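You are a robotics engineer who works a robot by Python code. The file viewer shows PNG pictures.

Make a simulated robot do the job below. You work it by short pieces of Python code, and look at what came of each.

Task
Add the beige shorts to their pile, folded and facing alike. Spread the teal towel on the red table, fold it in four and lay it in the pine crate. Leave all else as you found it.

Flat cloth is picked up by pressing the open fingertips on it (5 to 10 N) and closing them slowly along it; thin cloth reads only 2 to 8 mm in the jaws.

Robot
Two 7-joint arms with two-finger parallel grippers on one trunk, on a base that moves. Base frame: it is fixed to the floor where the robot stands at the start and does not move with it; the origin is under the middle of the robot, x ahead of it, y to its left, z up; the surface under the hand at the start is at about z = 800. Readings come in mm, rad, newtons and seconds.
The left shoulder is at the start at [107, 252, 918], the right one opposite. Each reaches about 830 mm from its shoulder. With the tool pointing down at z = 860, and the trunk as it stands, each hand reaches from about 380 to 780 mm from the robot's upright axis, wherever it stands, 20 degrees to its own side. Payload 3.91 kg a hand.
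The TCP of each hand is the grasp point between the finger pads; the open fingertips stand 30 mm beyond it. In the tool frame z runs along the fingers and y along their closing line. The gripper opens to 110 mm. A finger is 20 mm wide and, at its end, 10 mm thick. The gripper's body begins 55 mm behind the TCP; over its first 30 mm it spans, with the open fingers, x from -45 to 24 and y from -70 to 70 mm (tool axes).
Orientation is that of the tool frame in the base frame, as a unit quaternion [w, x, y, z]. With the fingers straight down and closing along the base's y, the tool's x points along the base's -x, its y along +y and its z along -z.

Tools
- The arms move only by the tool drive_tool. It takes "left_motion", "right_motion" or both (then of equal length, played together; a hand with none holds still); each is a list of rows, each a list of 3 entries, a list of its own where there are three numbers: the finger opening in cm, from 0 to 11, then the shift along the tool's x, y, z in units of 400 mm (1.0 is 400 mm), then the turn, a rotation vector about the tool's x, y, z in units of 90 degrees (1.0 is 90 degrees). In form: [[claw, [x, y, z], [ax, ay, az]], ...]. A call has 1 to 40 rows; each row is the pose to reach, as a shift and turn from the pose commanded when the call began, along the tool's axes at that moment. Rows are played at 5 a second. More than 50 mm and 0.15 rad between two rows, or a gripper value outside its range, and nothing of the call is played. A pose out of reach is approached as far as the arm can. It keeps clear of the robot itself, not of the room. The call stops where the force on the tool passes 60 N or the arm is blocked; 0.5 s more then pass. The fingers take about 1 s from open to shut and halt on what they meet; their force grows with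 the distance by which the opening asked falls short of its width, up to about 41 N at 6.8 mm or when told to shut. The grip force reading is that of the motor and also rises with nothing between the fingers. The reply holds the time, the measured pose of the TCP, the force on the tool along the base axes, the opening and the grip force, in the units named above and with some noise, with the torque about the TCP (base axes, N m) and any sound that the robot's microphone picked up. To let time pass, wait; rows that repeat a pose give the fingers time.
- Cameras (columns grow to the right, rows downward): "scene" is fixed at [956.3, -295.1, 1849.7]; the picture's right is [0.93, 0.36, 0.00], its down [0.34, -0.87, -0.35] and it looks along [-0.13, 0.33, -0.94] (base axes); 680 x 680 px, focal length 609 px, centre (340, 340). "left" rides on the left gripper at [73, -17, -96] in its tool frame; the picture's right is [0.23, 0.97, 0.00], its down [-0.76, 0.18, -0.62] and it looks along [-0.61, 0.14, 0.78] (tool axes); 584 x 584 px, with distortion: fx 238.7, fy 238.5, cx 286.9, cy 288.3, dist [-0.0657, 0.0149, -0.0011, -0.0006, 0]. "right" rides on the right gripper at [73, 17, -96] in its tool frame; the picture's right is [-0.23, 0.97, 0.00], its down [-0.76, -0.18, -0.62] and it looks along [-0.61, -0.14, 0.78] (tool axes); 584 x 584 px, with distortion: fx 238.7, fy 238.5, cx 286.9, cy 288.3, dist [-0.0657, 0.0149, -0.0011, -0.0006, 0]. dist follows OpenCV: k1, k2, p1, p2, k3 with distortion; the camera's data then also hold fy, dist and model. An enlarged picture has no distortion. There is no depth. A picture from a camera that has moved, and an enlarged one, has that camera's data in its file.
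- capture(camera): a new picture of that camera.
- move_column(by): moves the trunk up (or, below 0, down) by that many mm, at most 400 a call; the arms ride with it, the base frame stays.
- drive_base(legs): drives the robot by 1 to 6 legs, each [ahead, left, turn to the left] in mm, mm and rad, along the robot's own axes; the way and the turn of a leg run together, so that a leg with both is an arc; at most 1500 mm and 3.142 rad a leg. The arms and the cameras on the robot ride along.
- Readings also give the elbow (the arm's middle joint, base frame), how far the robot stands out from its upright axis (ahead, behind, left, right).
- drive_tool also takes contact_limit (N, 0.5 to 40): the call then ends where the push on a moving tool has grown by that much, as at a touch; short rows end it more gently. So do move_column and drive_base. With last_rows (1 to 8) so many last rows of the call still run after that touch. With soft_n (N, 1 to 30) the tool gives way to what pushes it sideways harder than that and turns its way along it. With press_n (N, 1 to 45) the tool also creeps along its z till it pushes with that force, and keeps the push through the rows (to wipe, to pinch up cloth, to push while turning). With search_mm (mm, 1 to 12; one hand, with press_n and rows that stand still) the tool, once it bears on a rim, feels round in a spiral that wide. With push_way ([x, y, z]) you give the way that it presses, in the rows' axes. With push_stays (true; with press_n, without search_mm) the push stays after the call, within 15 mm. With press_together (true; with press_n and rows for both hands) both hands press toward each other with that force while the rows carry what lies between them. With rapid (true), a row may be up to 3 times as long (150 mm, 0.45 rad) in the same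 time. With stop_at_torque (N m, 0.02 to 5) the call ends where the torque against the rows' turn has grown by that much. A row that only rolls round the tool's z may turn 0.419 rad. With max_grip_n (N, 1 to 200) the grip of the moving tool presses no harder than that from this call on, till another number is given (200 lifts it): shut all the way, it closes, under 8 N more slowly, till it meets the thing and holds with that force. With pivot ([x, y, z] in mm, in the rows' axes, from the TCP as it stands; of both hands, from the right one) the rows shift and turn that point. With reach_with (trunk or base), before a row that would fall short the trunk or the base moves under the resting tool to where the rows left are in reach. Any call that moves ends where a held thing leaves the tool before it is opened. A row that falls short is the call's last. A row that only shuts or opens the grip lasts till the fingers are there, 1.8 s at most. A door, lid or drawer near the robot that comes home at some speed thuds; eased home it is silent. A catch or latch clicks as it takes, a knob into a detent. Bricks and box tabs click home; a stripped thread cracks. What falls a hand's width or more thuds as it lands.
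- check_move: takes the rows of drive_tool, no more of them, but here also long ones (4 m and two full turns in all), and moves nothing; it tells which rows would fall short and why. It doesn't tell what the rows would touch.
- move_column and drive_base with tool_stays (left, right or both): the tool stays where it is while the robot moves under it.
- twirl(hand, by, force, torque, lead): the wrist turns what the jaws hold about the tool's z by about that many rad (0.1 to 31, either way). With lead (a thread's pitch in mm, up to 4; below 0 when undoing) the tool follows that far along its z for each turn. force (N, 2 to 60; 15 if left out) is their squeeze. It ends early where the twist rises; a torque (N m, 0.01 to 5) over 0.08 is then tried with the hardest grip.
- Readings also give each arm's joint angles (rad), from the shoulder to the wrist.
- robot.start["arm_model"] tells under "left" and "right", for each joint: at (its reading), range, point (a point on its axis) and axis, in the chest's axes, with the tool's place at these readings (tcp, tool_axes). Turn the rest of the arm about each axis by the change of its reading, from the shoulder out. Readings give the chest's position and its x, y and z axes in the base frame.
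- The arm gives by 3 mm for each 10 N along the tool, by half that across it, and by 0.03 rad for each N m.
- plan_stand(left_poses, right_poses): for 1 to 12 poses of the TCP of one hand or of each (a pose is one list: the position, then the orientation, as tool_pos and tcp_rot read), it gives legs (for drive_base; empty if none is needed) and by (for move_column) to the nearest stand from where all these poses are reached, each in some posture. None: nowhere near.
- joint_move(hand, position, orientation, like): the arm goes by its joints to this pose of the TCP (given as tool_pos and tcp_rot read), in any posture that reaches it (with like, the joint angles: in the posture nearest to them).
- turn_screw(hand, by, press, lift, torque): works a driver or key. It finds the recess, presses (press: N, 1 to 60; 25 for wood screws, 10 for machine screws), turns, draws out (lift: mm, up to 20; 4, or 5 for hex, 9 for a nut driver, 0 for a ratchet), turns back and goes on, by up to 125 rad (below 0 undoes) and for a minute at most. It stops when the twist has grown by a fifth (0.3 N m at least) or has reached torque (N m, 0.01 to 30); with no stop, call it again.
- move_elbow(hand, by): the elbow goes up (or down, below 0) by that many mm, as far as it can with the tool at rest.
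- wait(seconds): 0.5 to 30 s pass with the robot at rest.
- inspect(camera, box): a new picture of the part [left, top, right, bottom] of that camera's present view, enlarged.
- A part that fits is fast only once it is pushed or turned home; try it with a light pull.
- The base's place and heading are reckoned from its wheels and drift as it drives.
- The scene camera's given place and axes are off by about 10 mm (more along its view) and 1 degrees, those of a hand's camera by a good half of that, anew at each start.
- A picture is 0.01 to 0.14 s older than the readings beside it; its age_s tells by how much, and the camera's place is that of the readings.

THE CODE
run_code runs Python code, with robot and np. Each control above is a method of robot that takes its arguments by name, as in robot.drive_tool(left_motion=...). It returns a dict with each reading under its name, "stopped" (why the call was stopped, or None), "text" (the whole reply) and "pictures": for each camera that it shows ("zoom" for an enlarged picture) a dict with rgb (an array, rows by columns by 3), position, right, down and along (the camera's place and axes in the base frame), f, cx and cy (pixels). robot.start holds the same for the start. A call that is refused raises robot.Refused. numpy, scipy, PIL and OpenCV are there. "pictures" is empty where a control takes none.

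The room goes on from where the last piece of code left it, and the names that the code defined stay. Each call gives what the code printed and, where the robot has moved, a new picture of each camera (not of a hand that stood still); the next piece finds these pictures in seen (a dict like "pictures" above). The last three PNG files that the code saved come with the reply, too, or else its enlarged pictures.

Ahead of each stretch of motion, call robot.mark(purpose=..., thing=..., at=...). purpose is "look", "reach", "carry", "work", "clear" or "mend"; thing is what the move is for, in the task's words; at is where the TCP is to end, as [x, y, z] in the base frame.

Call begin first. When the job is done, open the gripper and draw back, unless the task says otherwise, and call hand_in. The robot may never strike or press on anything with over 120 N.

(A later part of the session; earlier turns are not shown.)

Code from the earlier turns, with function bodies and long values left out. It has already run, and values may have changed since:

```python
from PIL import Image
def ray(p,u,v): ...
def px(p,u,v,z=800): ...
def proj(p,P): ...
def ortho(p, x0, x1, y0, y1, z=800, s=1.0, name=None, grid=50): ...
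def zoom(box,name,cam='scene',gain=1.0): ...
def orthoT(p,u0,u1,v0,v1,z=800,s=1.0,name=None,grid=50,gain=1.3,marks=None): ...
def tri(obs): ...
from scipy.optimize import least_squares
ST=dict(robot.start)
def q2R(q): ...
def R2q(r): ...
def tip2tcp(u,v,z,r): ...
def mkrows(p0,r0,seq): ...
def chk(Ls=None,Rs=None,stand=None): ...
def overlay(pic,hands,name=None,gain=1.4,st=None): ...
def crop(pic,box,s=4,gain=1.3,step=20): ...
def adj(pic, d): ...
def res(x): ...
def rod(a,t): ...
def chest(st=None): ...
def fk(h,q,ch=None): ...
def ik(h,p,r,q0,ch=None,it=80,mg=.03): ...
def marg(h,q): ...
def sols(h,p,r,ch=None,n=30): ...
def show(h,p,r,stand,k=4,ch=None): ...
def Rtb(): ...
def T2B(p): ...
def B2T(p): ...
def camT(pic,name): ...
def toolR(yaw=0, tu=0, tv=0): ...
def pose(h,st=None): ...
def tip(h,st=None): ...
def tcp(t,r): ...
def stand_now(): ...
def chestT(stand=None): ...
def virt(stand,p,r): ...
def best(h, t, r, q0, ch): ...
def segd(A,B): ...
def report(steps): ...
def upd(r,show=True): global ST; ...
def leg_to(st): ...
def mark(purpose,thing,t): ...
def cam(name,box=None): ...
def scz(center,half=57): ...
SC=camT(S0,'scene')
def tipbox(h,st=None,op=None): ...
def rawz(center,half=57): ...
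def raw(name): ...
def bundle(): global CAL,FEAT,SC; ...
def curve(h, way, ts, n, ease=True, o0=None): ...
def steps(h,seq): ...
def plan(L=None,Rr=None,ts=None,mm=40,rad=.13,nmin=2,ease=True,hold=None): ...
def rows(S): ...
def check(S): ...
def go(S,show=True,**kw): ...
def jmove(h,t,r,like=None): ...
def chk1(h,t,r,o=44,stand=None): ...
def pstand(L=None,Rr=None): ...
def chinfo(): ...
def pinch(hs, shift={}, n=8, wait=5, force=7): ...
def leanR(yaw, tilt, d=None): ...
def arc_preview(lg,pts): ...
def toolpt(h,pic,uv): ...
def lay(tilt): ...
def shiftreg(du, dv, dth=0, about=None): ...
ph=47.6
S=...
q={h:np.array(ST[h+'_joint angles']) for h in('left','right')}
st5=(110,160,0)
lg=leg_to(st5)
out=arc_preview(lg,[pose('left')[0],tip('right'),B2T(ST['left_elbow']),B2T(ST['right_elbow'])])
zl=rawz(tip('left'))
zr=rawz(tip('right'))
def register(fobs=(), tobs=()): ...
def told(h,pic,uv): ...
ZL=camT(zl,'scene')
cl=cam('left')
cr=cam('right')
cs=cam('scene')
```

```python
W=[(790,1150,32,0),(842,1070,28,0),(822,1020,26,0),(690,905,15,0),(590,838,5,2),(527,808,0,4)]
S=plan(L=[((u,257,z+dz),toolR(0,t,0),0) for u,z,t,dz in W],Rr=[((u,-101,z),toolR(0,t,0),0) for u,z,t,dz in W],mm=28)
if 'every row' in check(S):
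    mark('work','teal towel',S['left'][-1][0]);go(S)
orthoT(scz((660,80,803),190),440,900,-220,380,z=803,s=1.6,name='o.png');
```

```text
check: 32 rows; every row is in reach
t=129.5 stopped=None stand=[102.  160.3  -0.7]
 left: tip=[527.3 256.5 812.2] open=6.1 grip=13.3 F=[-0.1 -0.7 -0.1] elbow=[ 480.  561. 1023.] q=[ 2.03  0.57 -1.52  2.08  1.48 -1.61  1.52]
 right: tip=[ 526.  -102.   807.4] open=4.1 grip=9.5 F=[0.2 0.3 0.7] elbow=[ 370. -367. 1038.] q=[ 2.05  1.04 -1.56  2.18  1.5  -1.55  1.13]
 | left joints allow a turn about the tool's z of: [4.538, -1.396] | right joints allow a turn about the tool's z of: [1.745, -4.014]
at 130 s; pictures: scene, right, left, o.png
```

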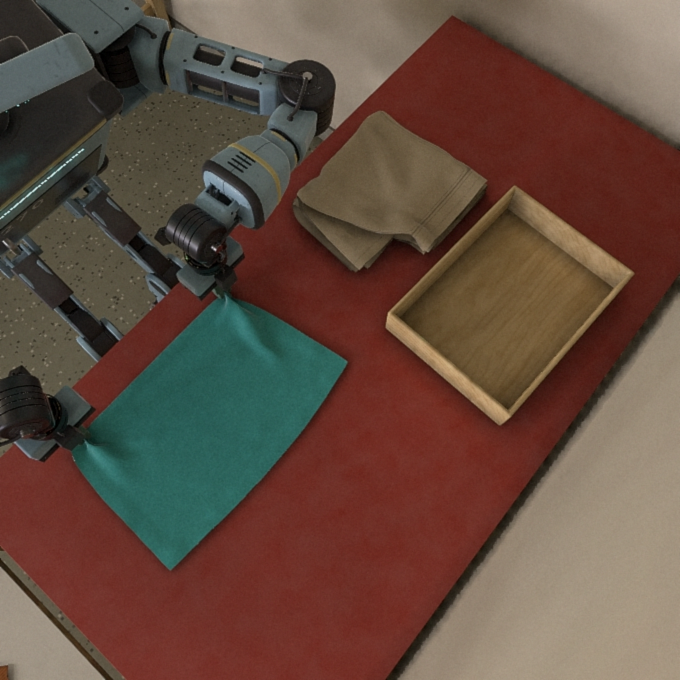

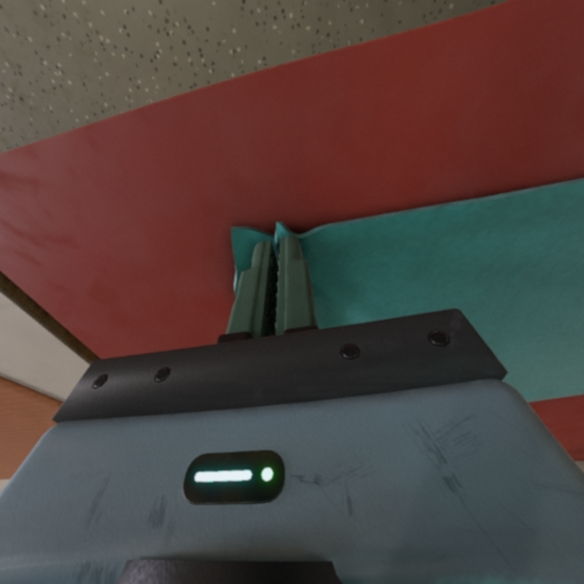

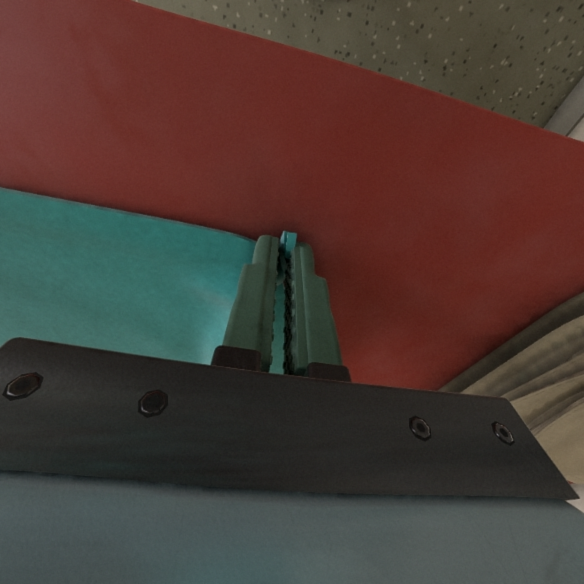

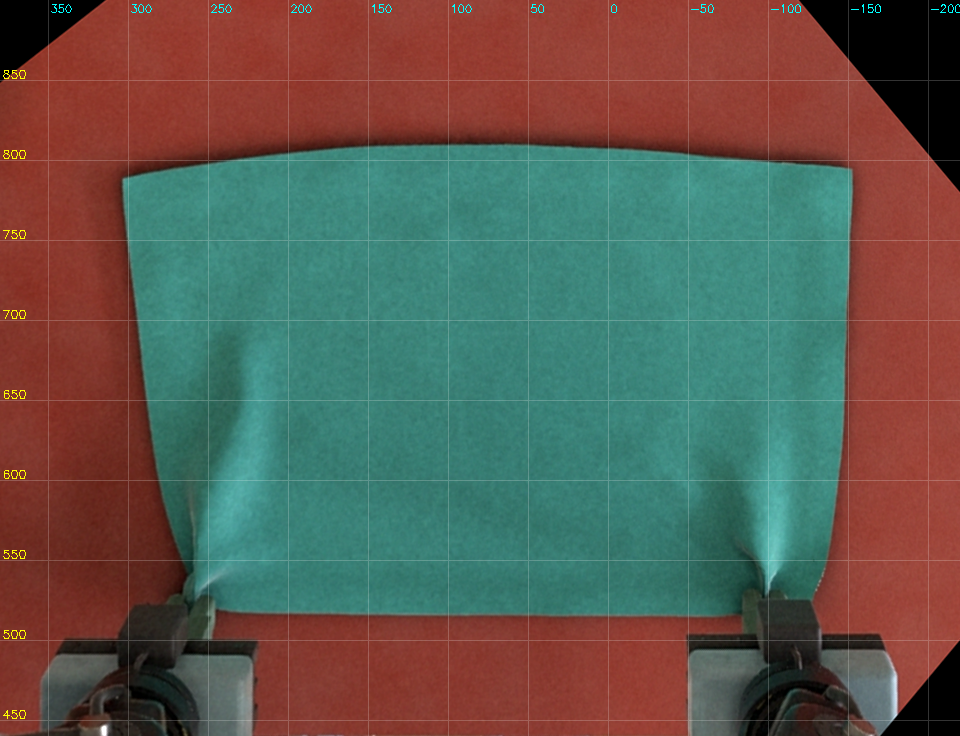

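```python
S=plan(L=[((527,272,814),toolR(0,0,0),40),((530,284,836),toolR(0,0,0),48),((640,280,885),toolR(0,6,0),44),((735,272,870),toolR(0,12,0),42)],
       Rr=[((526,-117,810),toolR(0,0,0),40),((530,-128,834),toolR(0,0,0),48),((640,-126,885),toolR(0,6,0),44),((738,-121,870),toolR(0,12,0),42)],ts=[.28,.45,.75,1],mm=36,nmin=15,ease=False)
if 'every row' in check(S):
    mark('clear','teal towel',S['left'][-1][0]);go(S)
orthoT(scz((660,80,803),190),440,900,-220,380,z=803,s=1.6,name='o.png');
Image.fromarray(np.hstack([orthoT(cam('left'),600,850,150,380,z=803,s=2.4),orthoT(cam('right'),600,850,-220,10,z=803,s=2.4)])).save('o2.png')
```

```text
check: 15 rows; every row is in reach
t=133.0 stopped=None stand=[102.  160.3  -0.7]
 left: tip=[735.2 272.2 869.2] open=42.9 grip=0.1 F=[-0.7 -0.3 -0.1] elbow=[ 501.  514. 1056.] q=[ 2.13  0.42 -1.47  1.42  1.37 -1.56  1.  ]
 right: tip=[ 738.2 -119.9  871.1] open=42.6 grip=0.0 F=[ 0.4 -0.4  0.1] elbow=[ 442. -297. 1061.] q=[ 2.15  0.74 -1.5   1.47  1.43 -1.5   0.72]
 | left joints allow a turn about the tool's z of: [4.014, -2.269] | right joints allow a turn about the tool's z of: [2.269, -3.665]
at 133 s; pictures: scene, right, left, o.png, o2.png
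```

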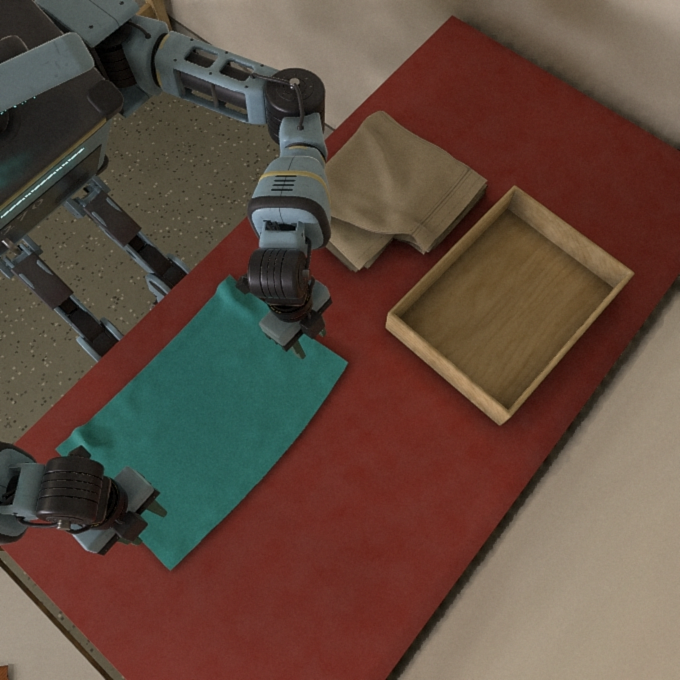

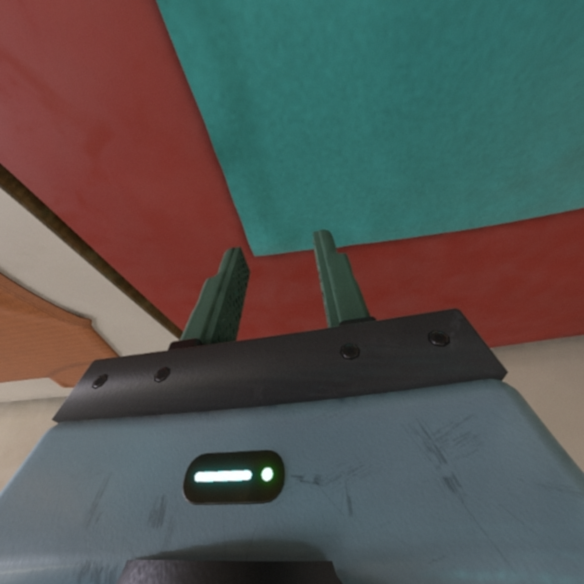

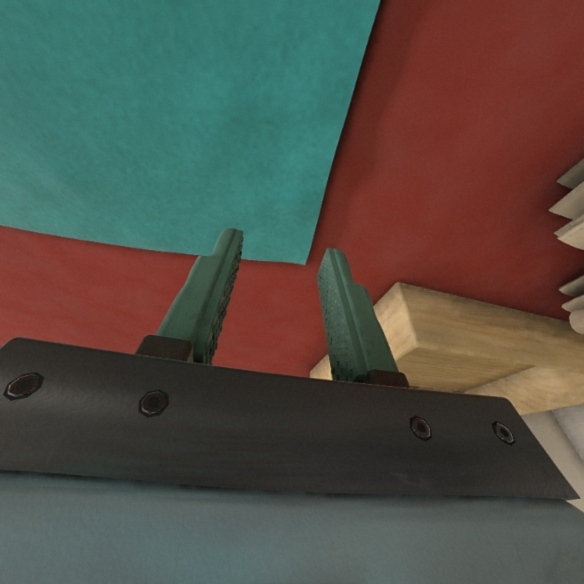

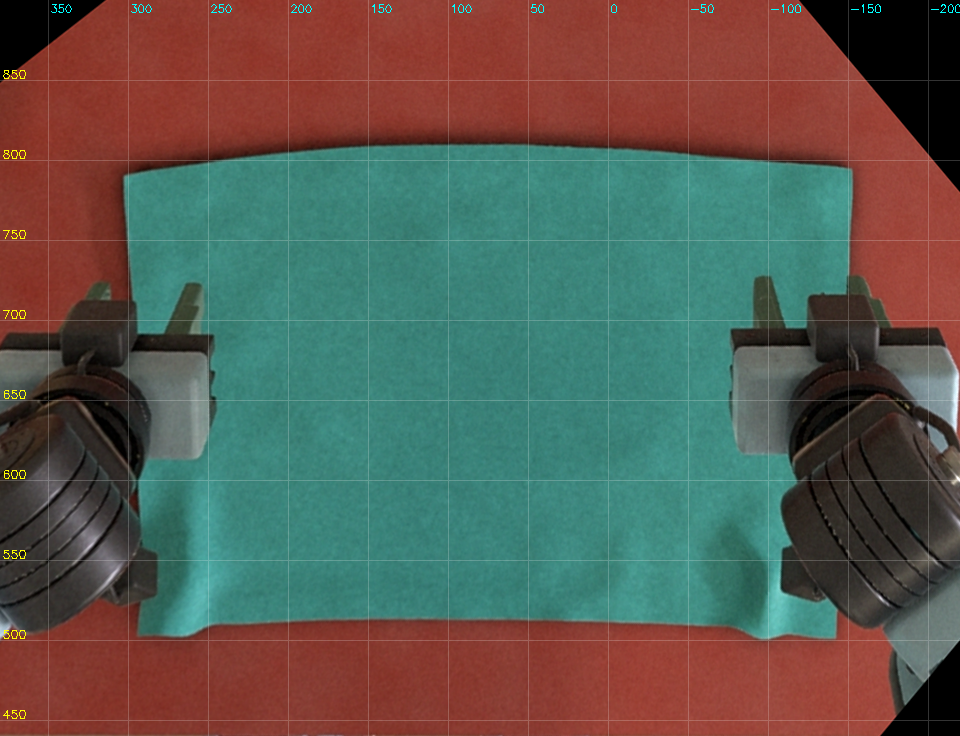

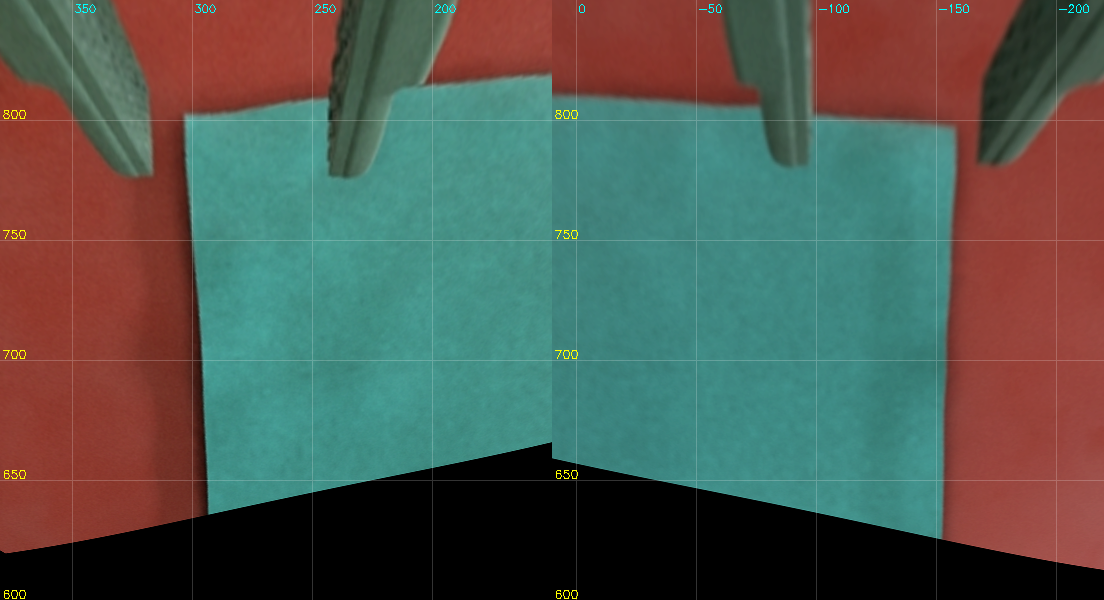

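```python
rT=toolR(0,12,0)
mark('reach','teal towel',tcp((783,271,811),rT))
go(plan(L=[((778,271,835),rT,39),((783,271,812),rT,38)],Rr=[((778,-126,832),rT,39),((782,-126,808),rT,38)],mm=18))
mark('work','teal towel',tcp((783,255,808),rT))
pinch(['left','right'],{'left':(0,-16,0),'right':(0,16,0)},n=7,wait=3,force=7)
Image.fromarray(np.hstack([scz(tip('left'))['rgb'],scz(tip('right'))['rgb']])).save('z1.png')
```

```text
t=134.7 stopped=None stand=[102.  160.3  -0.7]
 left: tip=[783.  271.4 812.4] open=40.0 grip=0.0 F=[-0.6 -0.2  0. ] elbow=[ 510.  480. 1031.] q=[ 2.06  0.31 -1.52  1.14  1.33 -1.43  0.85]
 right: tip=[ 781.9 -126.   808.4] open=39.7 grip=0.2 F=[ 0.4 -0.   0.3] elbow=[ 461. -269. 1035.] q=[ 2.07  0.63 -1.54  1.22  1.4  -1.36  0.59]
 | left joints allow a turn about the tool's z of: [3.84, -2.094] | right joints allow a turn about the tool's z of: [2.443, -3.491]
t=137.5 stopped=None stand=[102.  160.3  -0.7]
 left: tip=[784.6 255.7 808.9] open=4.1 grip=40.4 F=[-1.   1.8  6.6] elbow=[ 513.  464. 1028.] q=[ 2.05  0.26 -1.51  1.1   1.31 -1.43  0.86]
 right: tip=[ 784.2 -111.3  803.5] open=4.1 grip=40.7 F=[-1.4 -1.6  6.6] elbow=[ 467. -259. 1031.] q=[ 2.05  0.6  -1.54  1.2   1.39 -1.35  0.61]
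 | left joints allow a turn about the tool's z of: [3.84, -2.793] | right joints allow a turn about the tool's z of: [2.443, -3.491]
at 138 s; pictures: scene, right, left, z1.png
```

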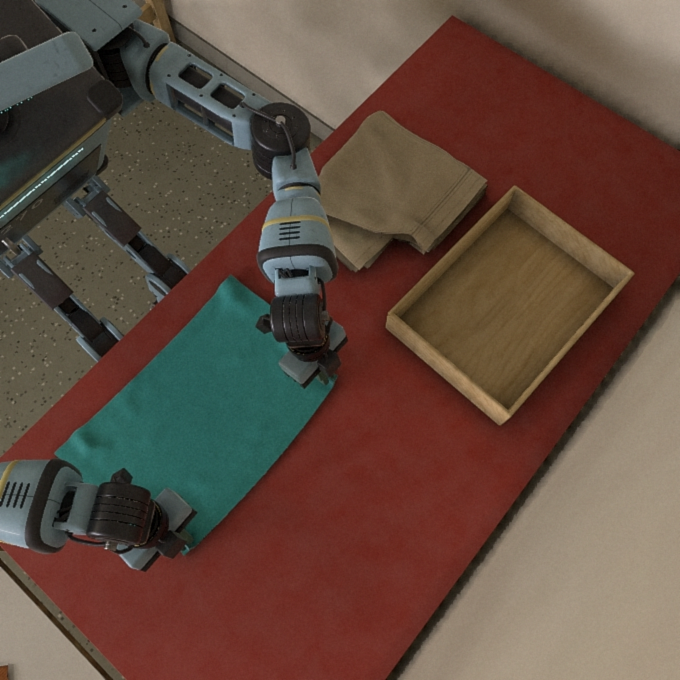

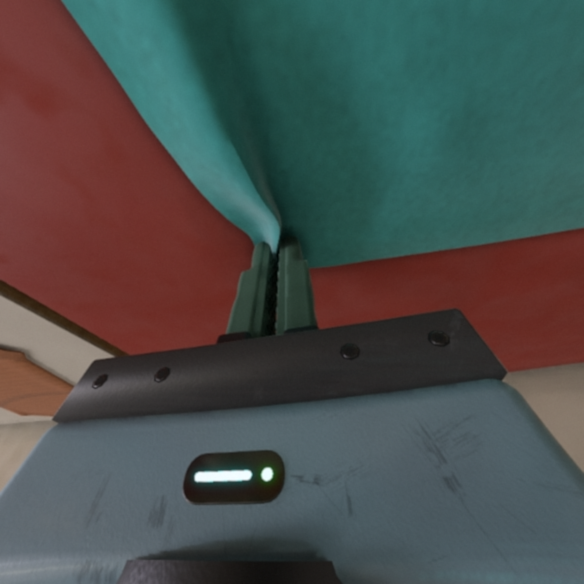

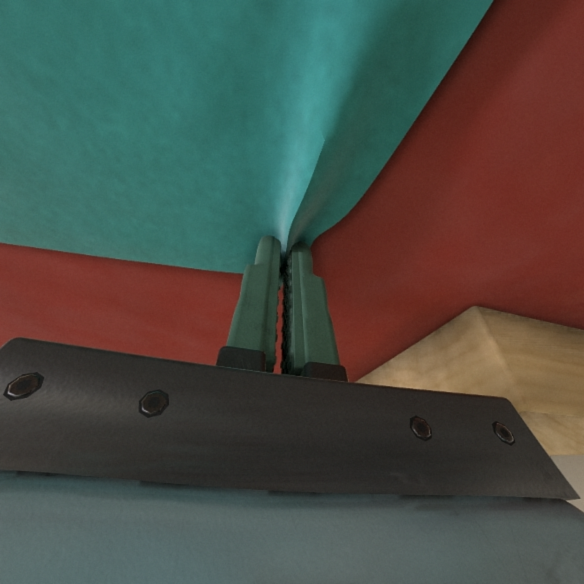

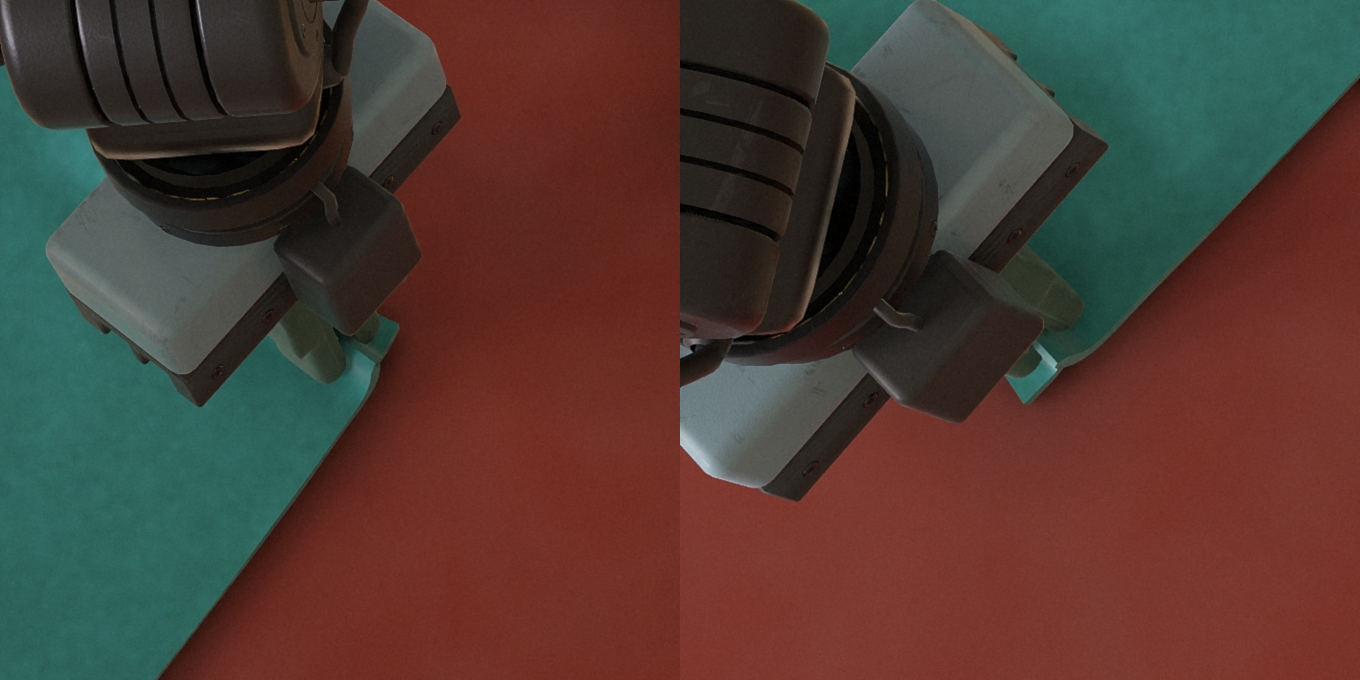

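```python
W=[(752,868,16),(662,916,28),(592,880,42),(553,826,48)]
S=plan(L=[((u+3,255,z+4),toolR(0,t,0),0) for u,z,t in W],Rr=[((u,-110,z),toolR(0,t,0),0) for u,z,t in W],mm=24)
if 'every row' in check(S):
    mark('work','teal towel',S['left'][-1][0]);go(S)
orthoT(scz((620,80,803),170),440,760,-220,380,z=808,s=2,name='o.png');
Image.fromarray(np.clip(np.hstack([scz(tip('left'),45)['rgb'],scz(tip('right'),45)['rgb']])*1.5,0,255).astype(np.uint8)).save('z1.png')
```

```text
check: 20 rows; right hand would fall short: row 16, 17, 18, 19, 20 (row 16: joint 4 at its end (1 is at the shoulder); short by 7.0 mm and 0.017 rad; the last pose is in reach with the trunk moved by 50.0 mm; with reach_with the robot looks for a place from which the rows are in reach)
at 138 s; pictures: scene, o.png, z1.png
```

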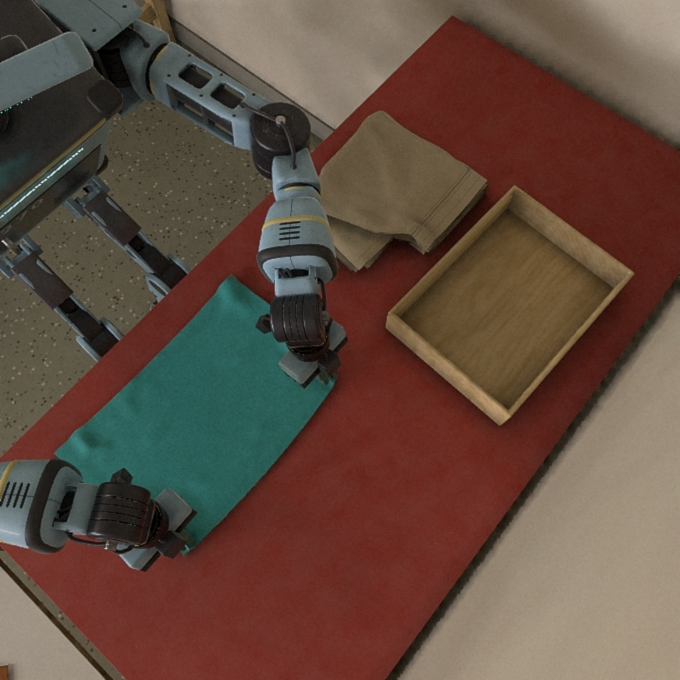

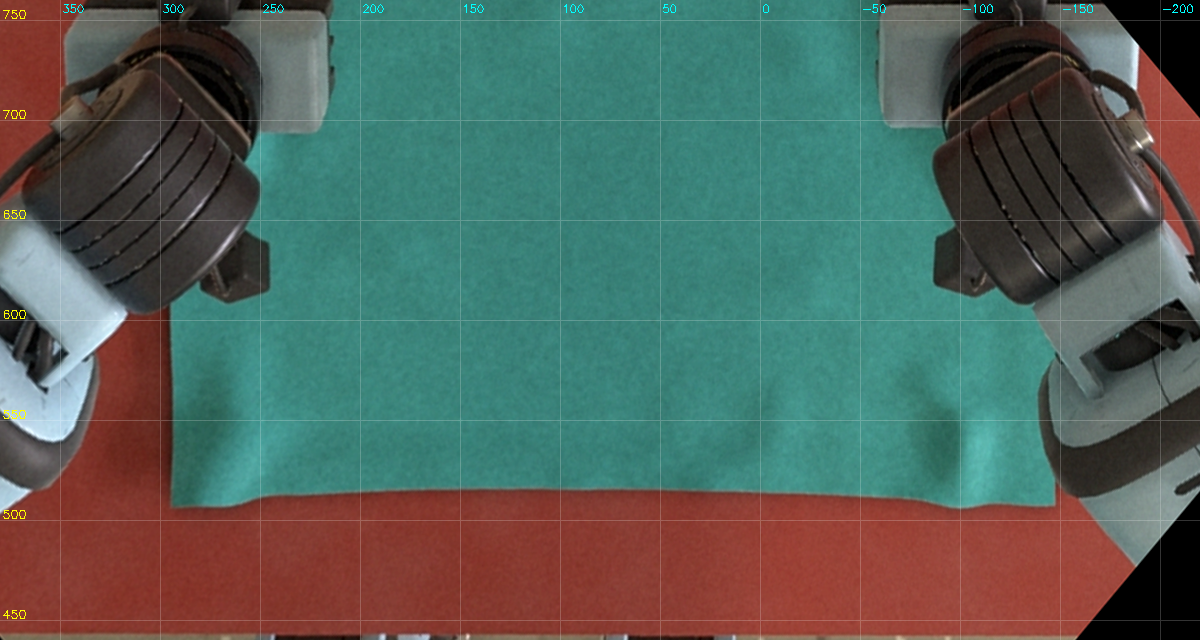

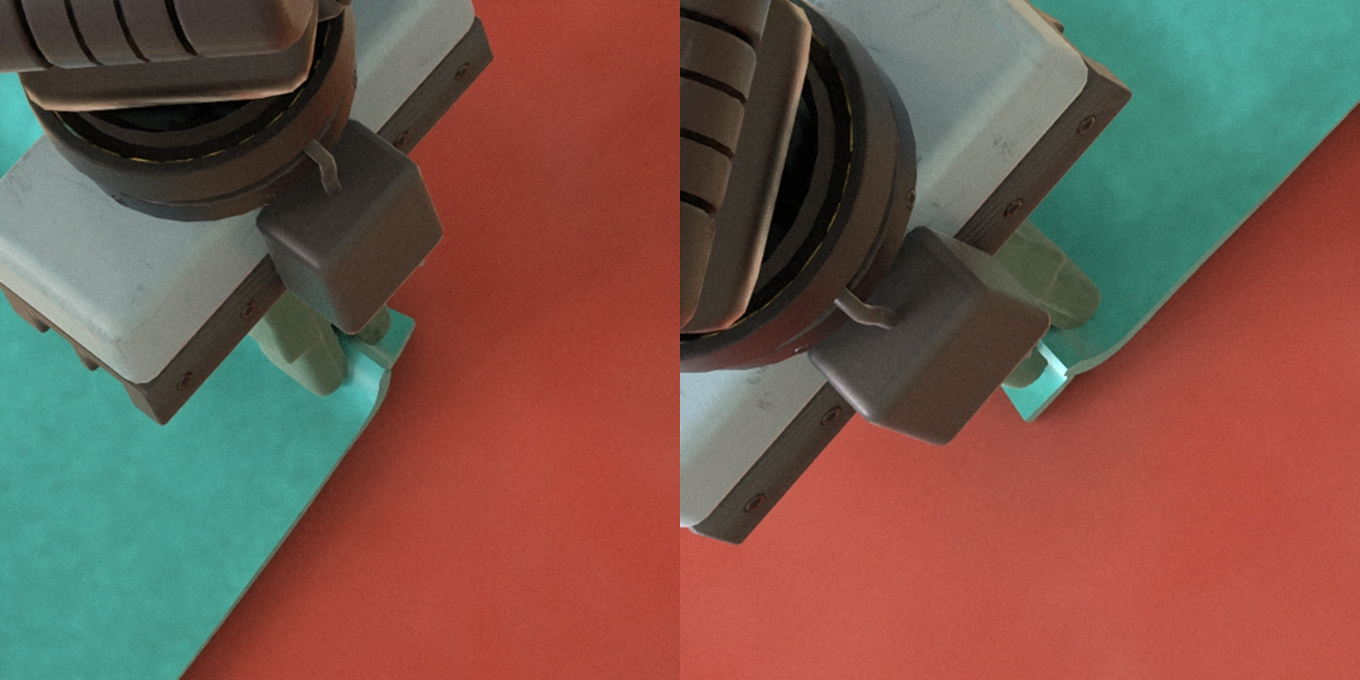

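```python
def foldrows(W): return plan(L=[((u+3,255,z+4),toolR(0,t,0),0) for u,z,t in W],Rr=[((u,-110,z),toolR(0,t,0),0) for u,z,t in W],mm=24)
s=stand_now();sb=(s[0]-80,s[1],s[2])
ok=[chk1('right',(553,-110,826),toolR(0,52,0),0,sb),chk1('right',(505,-125,862),toolR(0,50,0),0,sb)];print(ok)
S=foldrows([(755,865,17),(695,912,30)])
if 'every row' in check(S):
    mark('work','teal towel',S['left'][-1][0]);go(S,show=False)
    mark('work','teal towel',pose('left')[0]+[-80,0,0]);upd(robot.drive_base(legs=[leg_to(sb)]))
Image.fromarray(np.hstack([overlay(scz(tip('left')),['left']),overlay(scz(tip('right')),['right'])])).save('z1.png')
```

```text
['every row is in reach', 'right hand would fall short: row 1 (row 1: joint 4 at its end (1 is at the shoulder); short by 8.0 mm and 0.017 rad; the last pose is in reach with the trunk moved by 50.0 mm; with reach_with the robot looks for a place from which the rows are in reach)']
check: 8 rows; every row is in reach
t=141.2 stopped=None stand=[ 24.7 161.1  -0.8]
 left: tip=[617.  255.1 913. ] open=4.1 grip=40.9 F=[-0.5 -0.6 -0.4] elbow=[ 409.  547. 1071.] q=[ 2.17  0.52 -1.48  1.84  1.13 -1.54  1.32]
 right: tip=[ 614.1 -108.8  908.5] open=4.1 grip=41.1 F=[0.2 0.2 0.3] elbow=[ 312. -348. 1065.] q=[ 2.16  0.95 -1.47  1.95  1.19 -1.39  1.01]
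at 141 s; pictures: scene, right, left, z1.png
```

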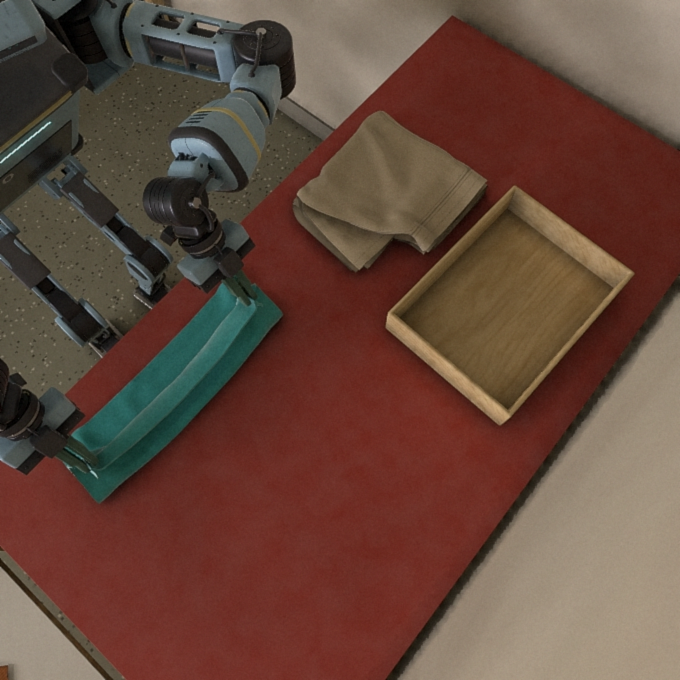

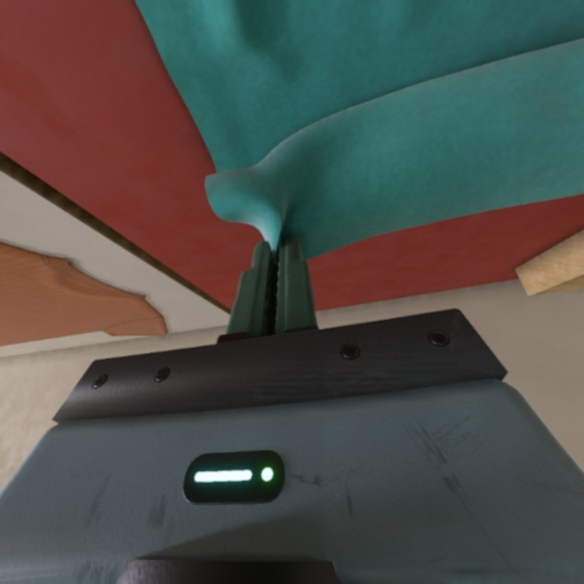

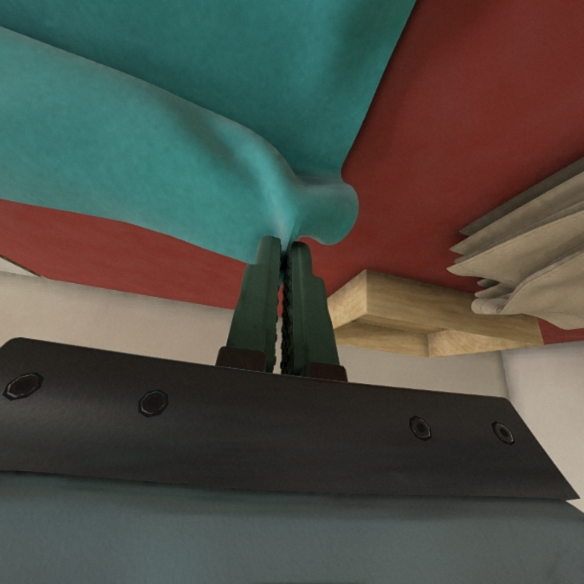

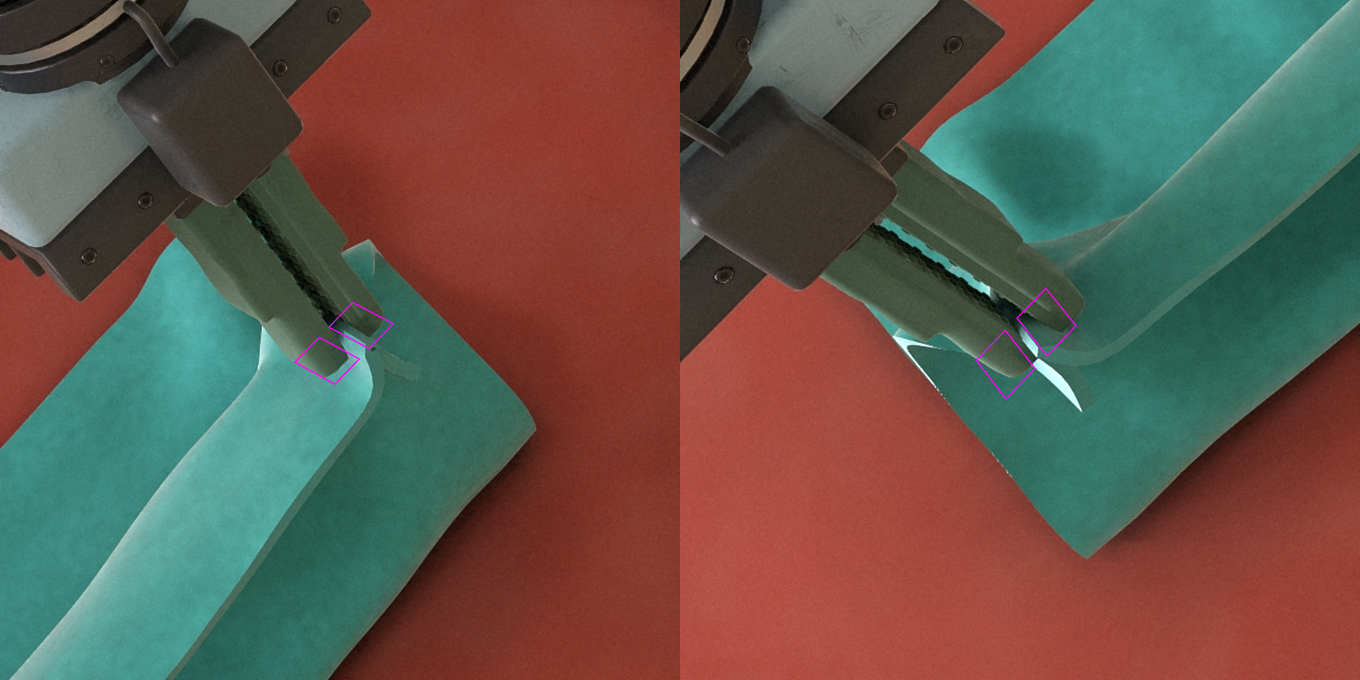

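```python
print(px(SC,283.5,317,810).round(),px(SC,100,503,810).round())
S=foldrows([(585,872,44),(560,828,54)])
if 'every row' in check(S):
    mark('work','teal towel',S['left'][-1][0]);go(S)
orthoT(scz((620,80,803),170),440,760,-220,380,z=808,s=2,name='o.png');
Image.fromarray(np.clip(np.hstack([scz(tip('left'),45)['rgb'],scz(tip('right'),45)['rgb']])*1.5,0,255).astype(np.uint8)).save('z1.png')
```

```text
[644. 293. 810.] [ 631. -152.  810.]
check: 6 rows; every row is in reach
t=143.9 stopped=None stand=[ 24.3 161.1  -0.8]
 left: tip=[563.6 254.3 832. ] open=4.1 grip=41.5 F=[-0.6 -1.   0.2] elbow=[ 397.  561. 1005.] q=[ 1.98  0.56 -1.74  2.23  0.38 -1.6   1.74]
 right: tip=[ 560.2 -109.9  827.6] open=4.1 grip=41.0 F=[ 0.8 -0.3  0.9] elbow=[ 252. -384. 1004.] q=[ 1.82  1.14 -1.59  2.35  0.32 -1.22  1.46]
 | left joints allow a turn about the tool's z of: [5.585, -2.793] | right joints allow a turn about the tool's z of: [3.316, -4.887]
at 144 s; pictures: scene, right, left, o.png, z1.png
```

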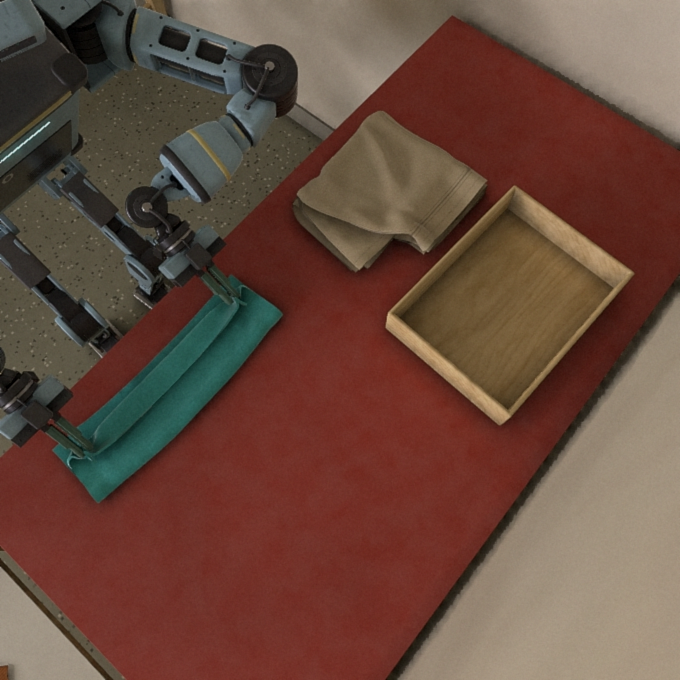

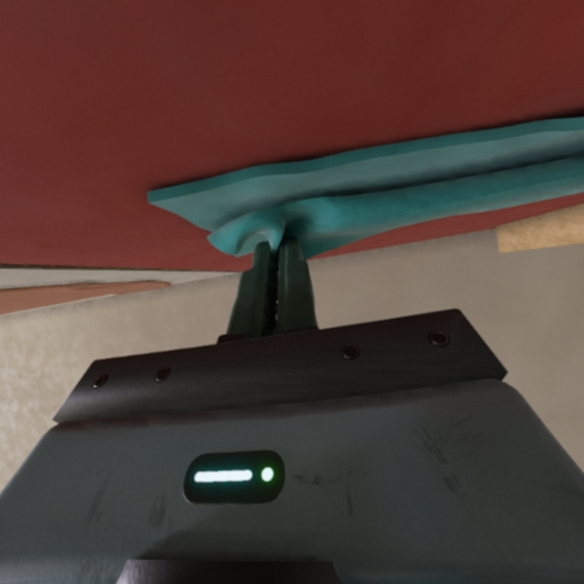

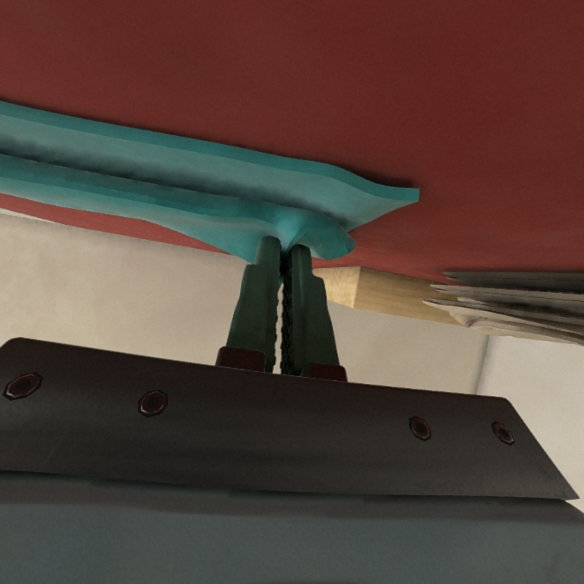

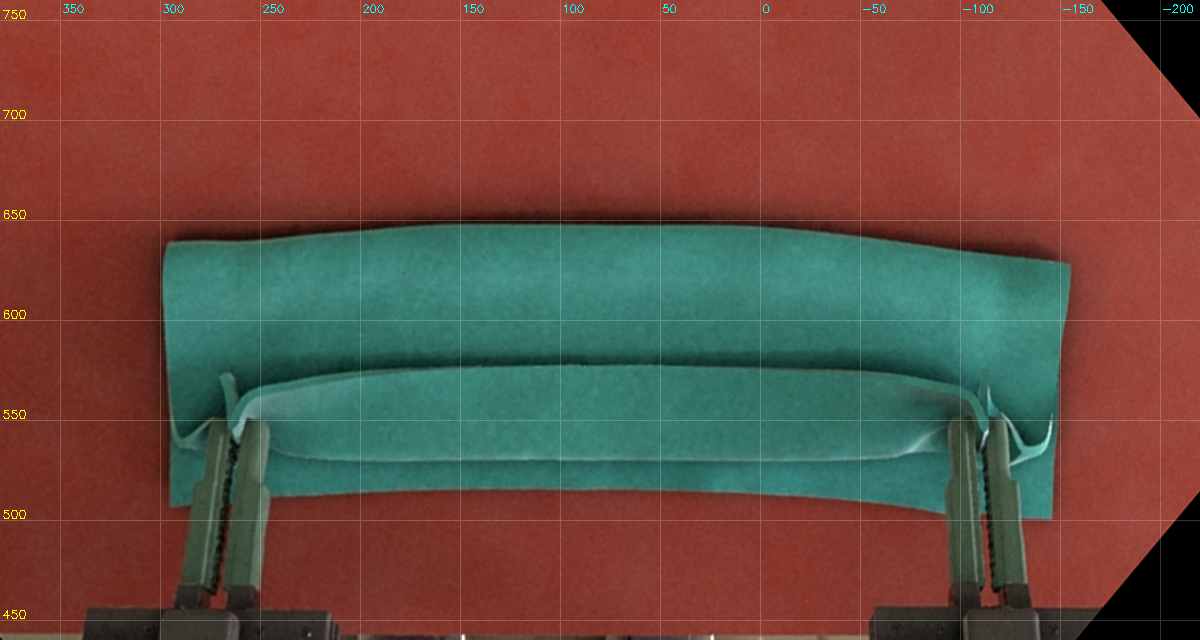

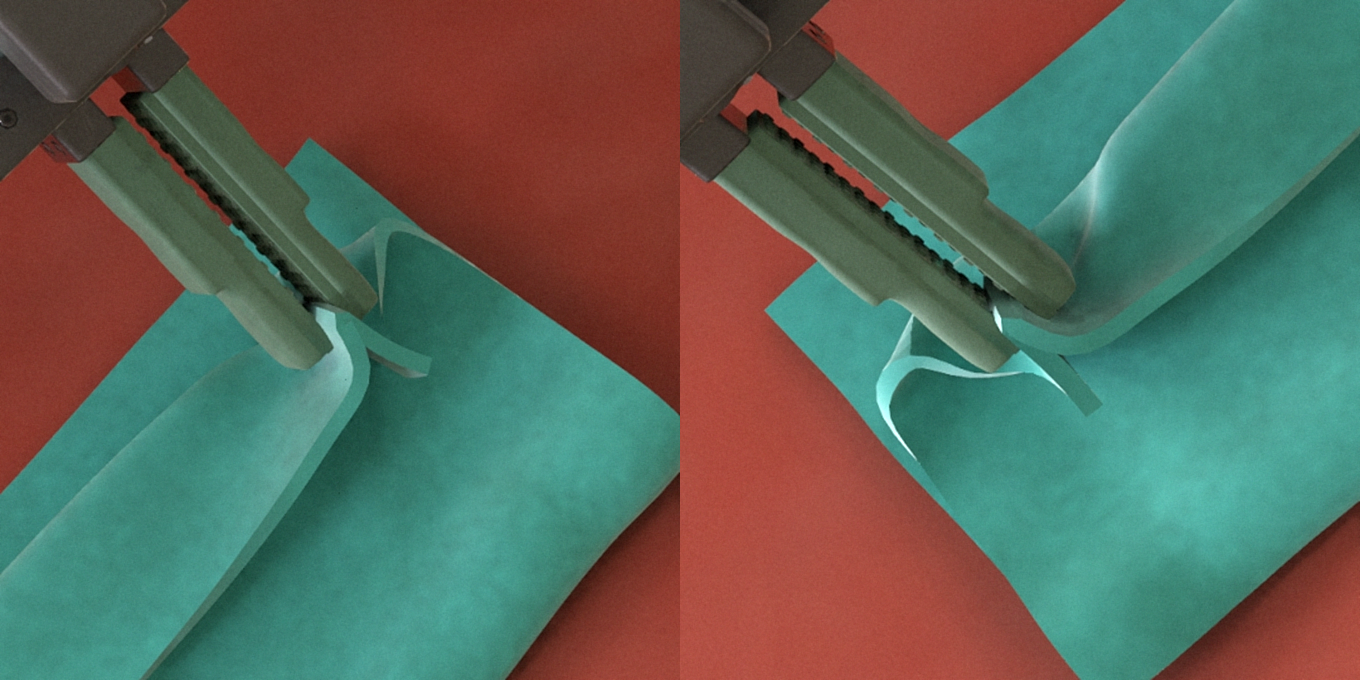

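```python
S=foldrows([(625,885,54),(698,884,55),(655,886,60),(605,868,64),(572,846,68)])
if 'every row' in check(S):
    mark('mend','teal towel',S['left'][-1][0]);go(S)
orthoT(scz((620,80,803),170),440,760,-220,380,z=808,s=2,name='o.png');
Image.fromarray(np.clip(np.hstack([scz(tip('left'),45)['rgb'],scz(tip('right'),45)['rgb']])*1.5,0,255).astype(np.uint8)).save('z1.png')
```

```text
check: 20 rows; every row is in reach
t=148.4 stopped=None stand=[ 24.3 161.1  -0.8]
 left: tip=[575.4 255.8 849.4] open=4.1 grip=40.9 F=[-0.3 -0.8 -0.5] elbow=[398. 557. 993.] q=[ 1.95  0.55 -1.82  2.24  0.06 -1.68  1.8 ]
 right: tip=[ 571.7 -110.8  846.2] open=4.1 grip=41.0 F=[0.6 0.  0.4] elbow=[ 243. -385.  992.] q=[ 1.74  1.15 -1.62  2.36 -0.06 -1.2   1.61]
 | left joints allow a turn about the tool's z of: [5.585, -2.618] | right joints allow a turn about the tool's z of: [3.316, -5.061]
at 149 s; pictures: scene, right, left, o.png, z1.png
```

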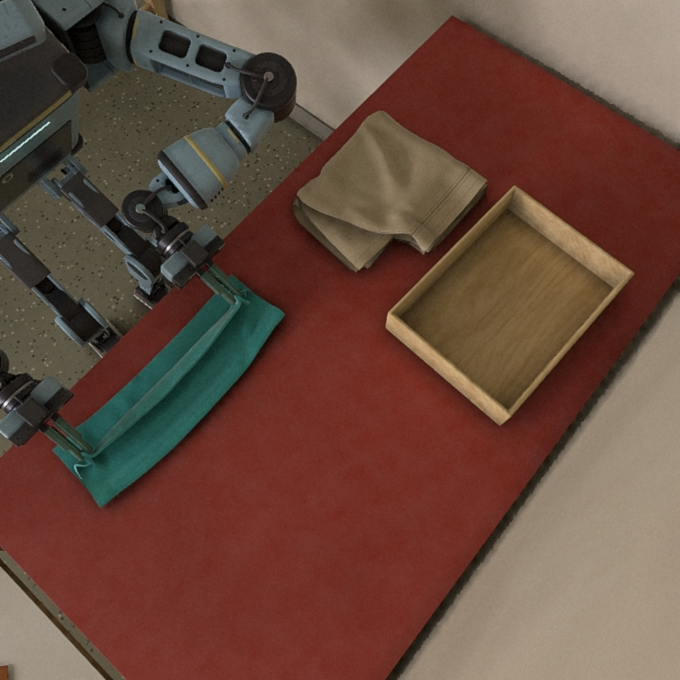

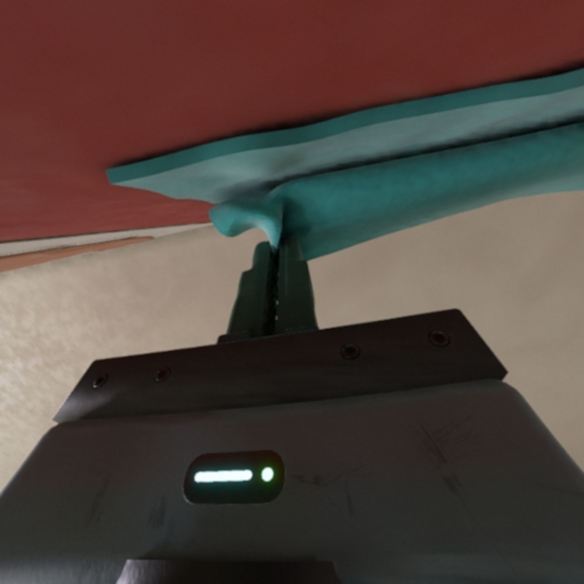

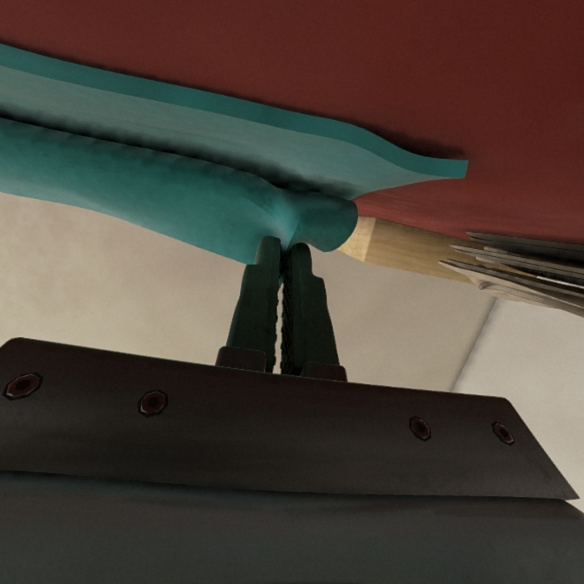

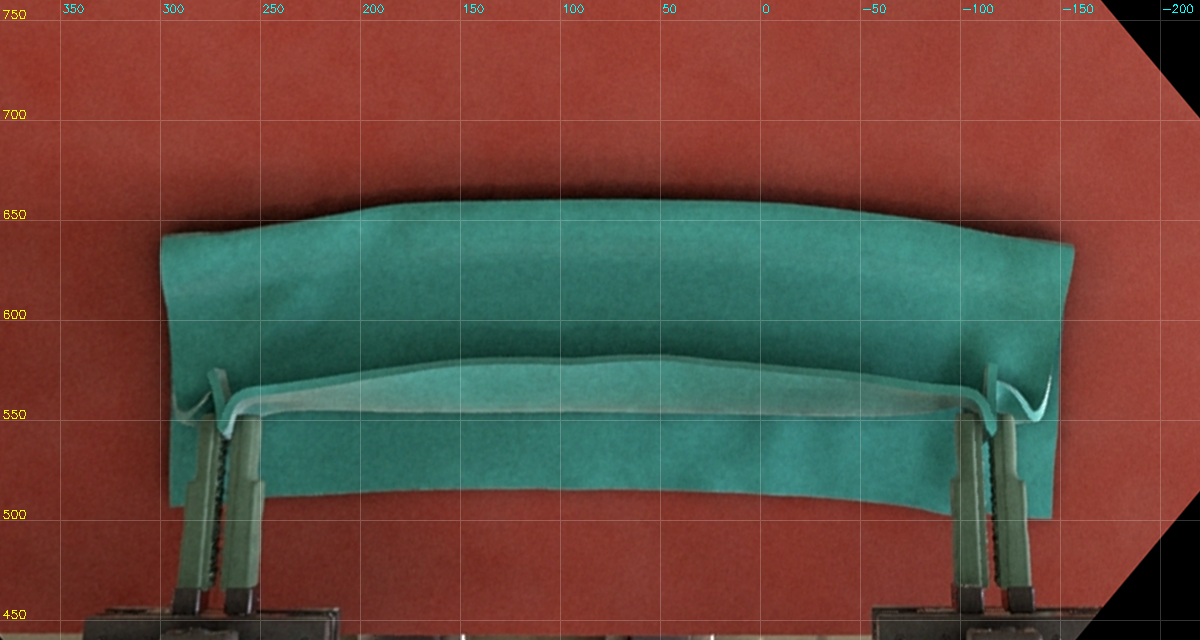

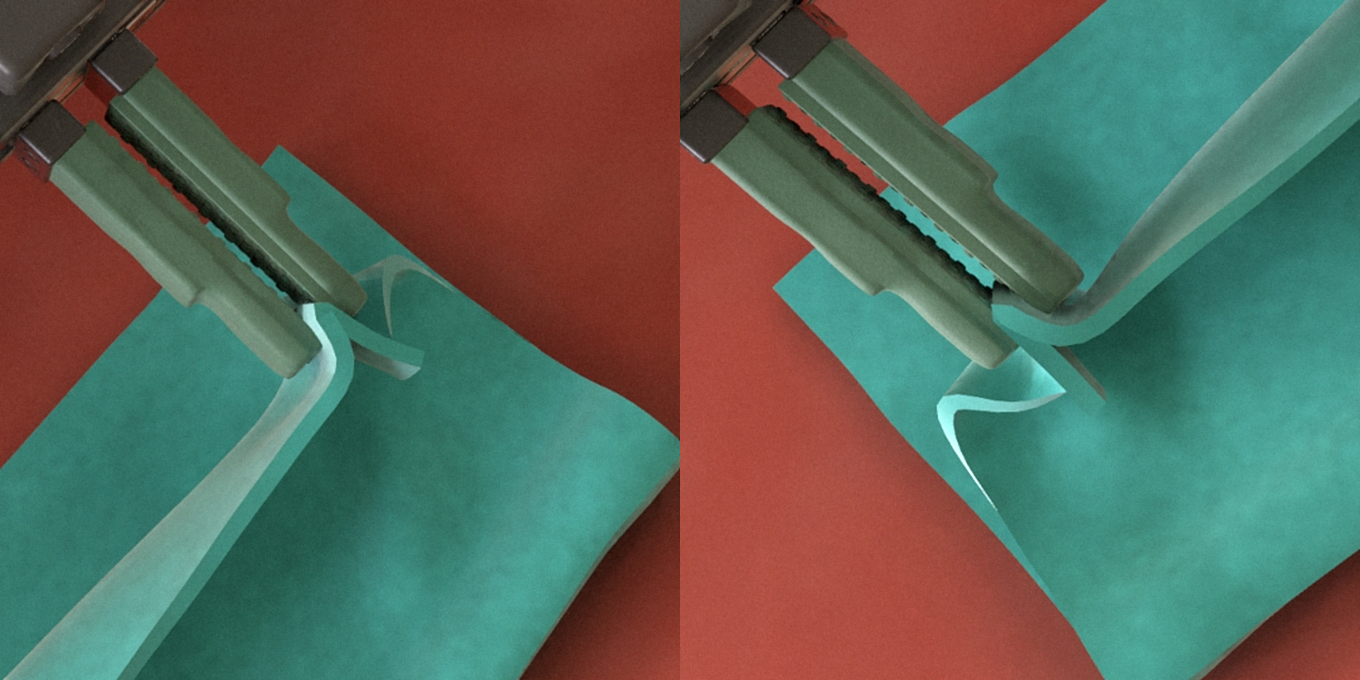

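```python
S=plan(L=[((561,256,837),toolR(0,73,0),0),((549,257,827),toolR(0,78,0),0)],Rr=[((559,-111,834),toolR(0,73,0),0),((548,-112,824),toolR(0,78,0),0)],mm=14)
if 'every row' in check(S):
    mark('work','teal towel',S['left'][-1][0]);go(S)
orthoT(scz((620,80,803),170),440,760,-220,380,z=808,s=2,name='o.png');
```

```text
check: 4 rows; every row is in reach
t=149.9 stopped=None stand=[ 24.3 161.1  -0.8]
 left: tip=[548.5 256.7 827.4] open=4.1 grip=41.7 F=[ 0.3 -1.3  0.3] elbow=[394. 546. 963.] q=[ 1.86  0.51 -1.97  2.24 -0.25 -1.8   1.88]
 right: tip=[ 548.5 -110.8  824.4] open=4.1 grip=40.4 F=[ 1.1 -0.1  2.3] elbow=[ 228. -386.  965.] q=[ 1.56  1.15 -1.67  2.35 -0.49 -1.24  1.78]
 | left joints allow a turn about the tool's z of: [5.585, -2.443] | right joints allow a turn about the tool's z of: [3.316, -5.236]
at 150 s; pictures: scene, right, left, o.png
```

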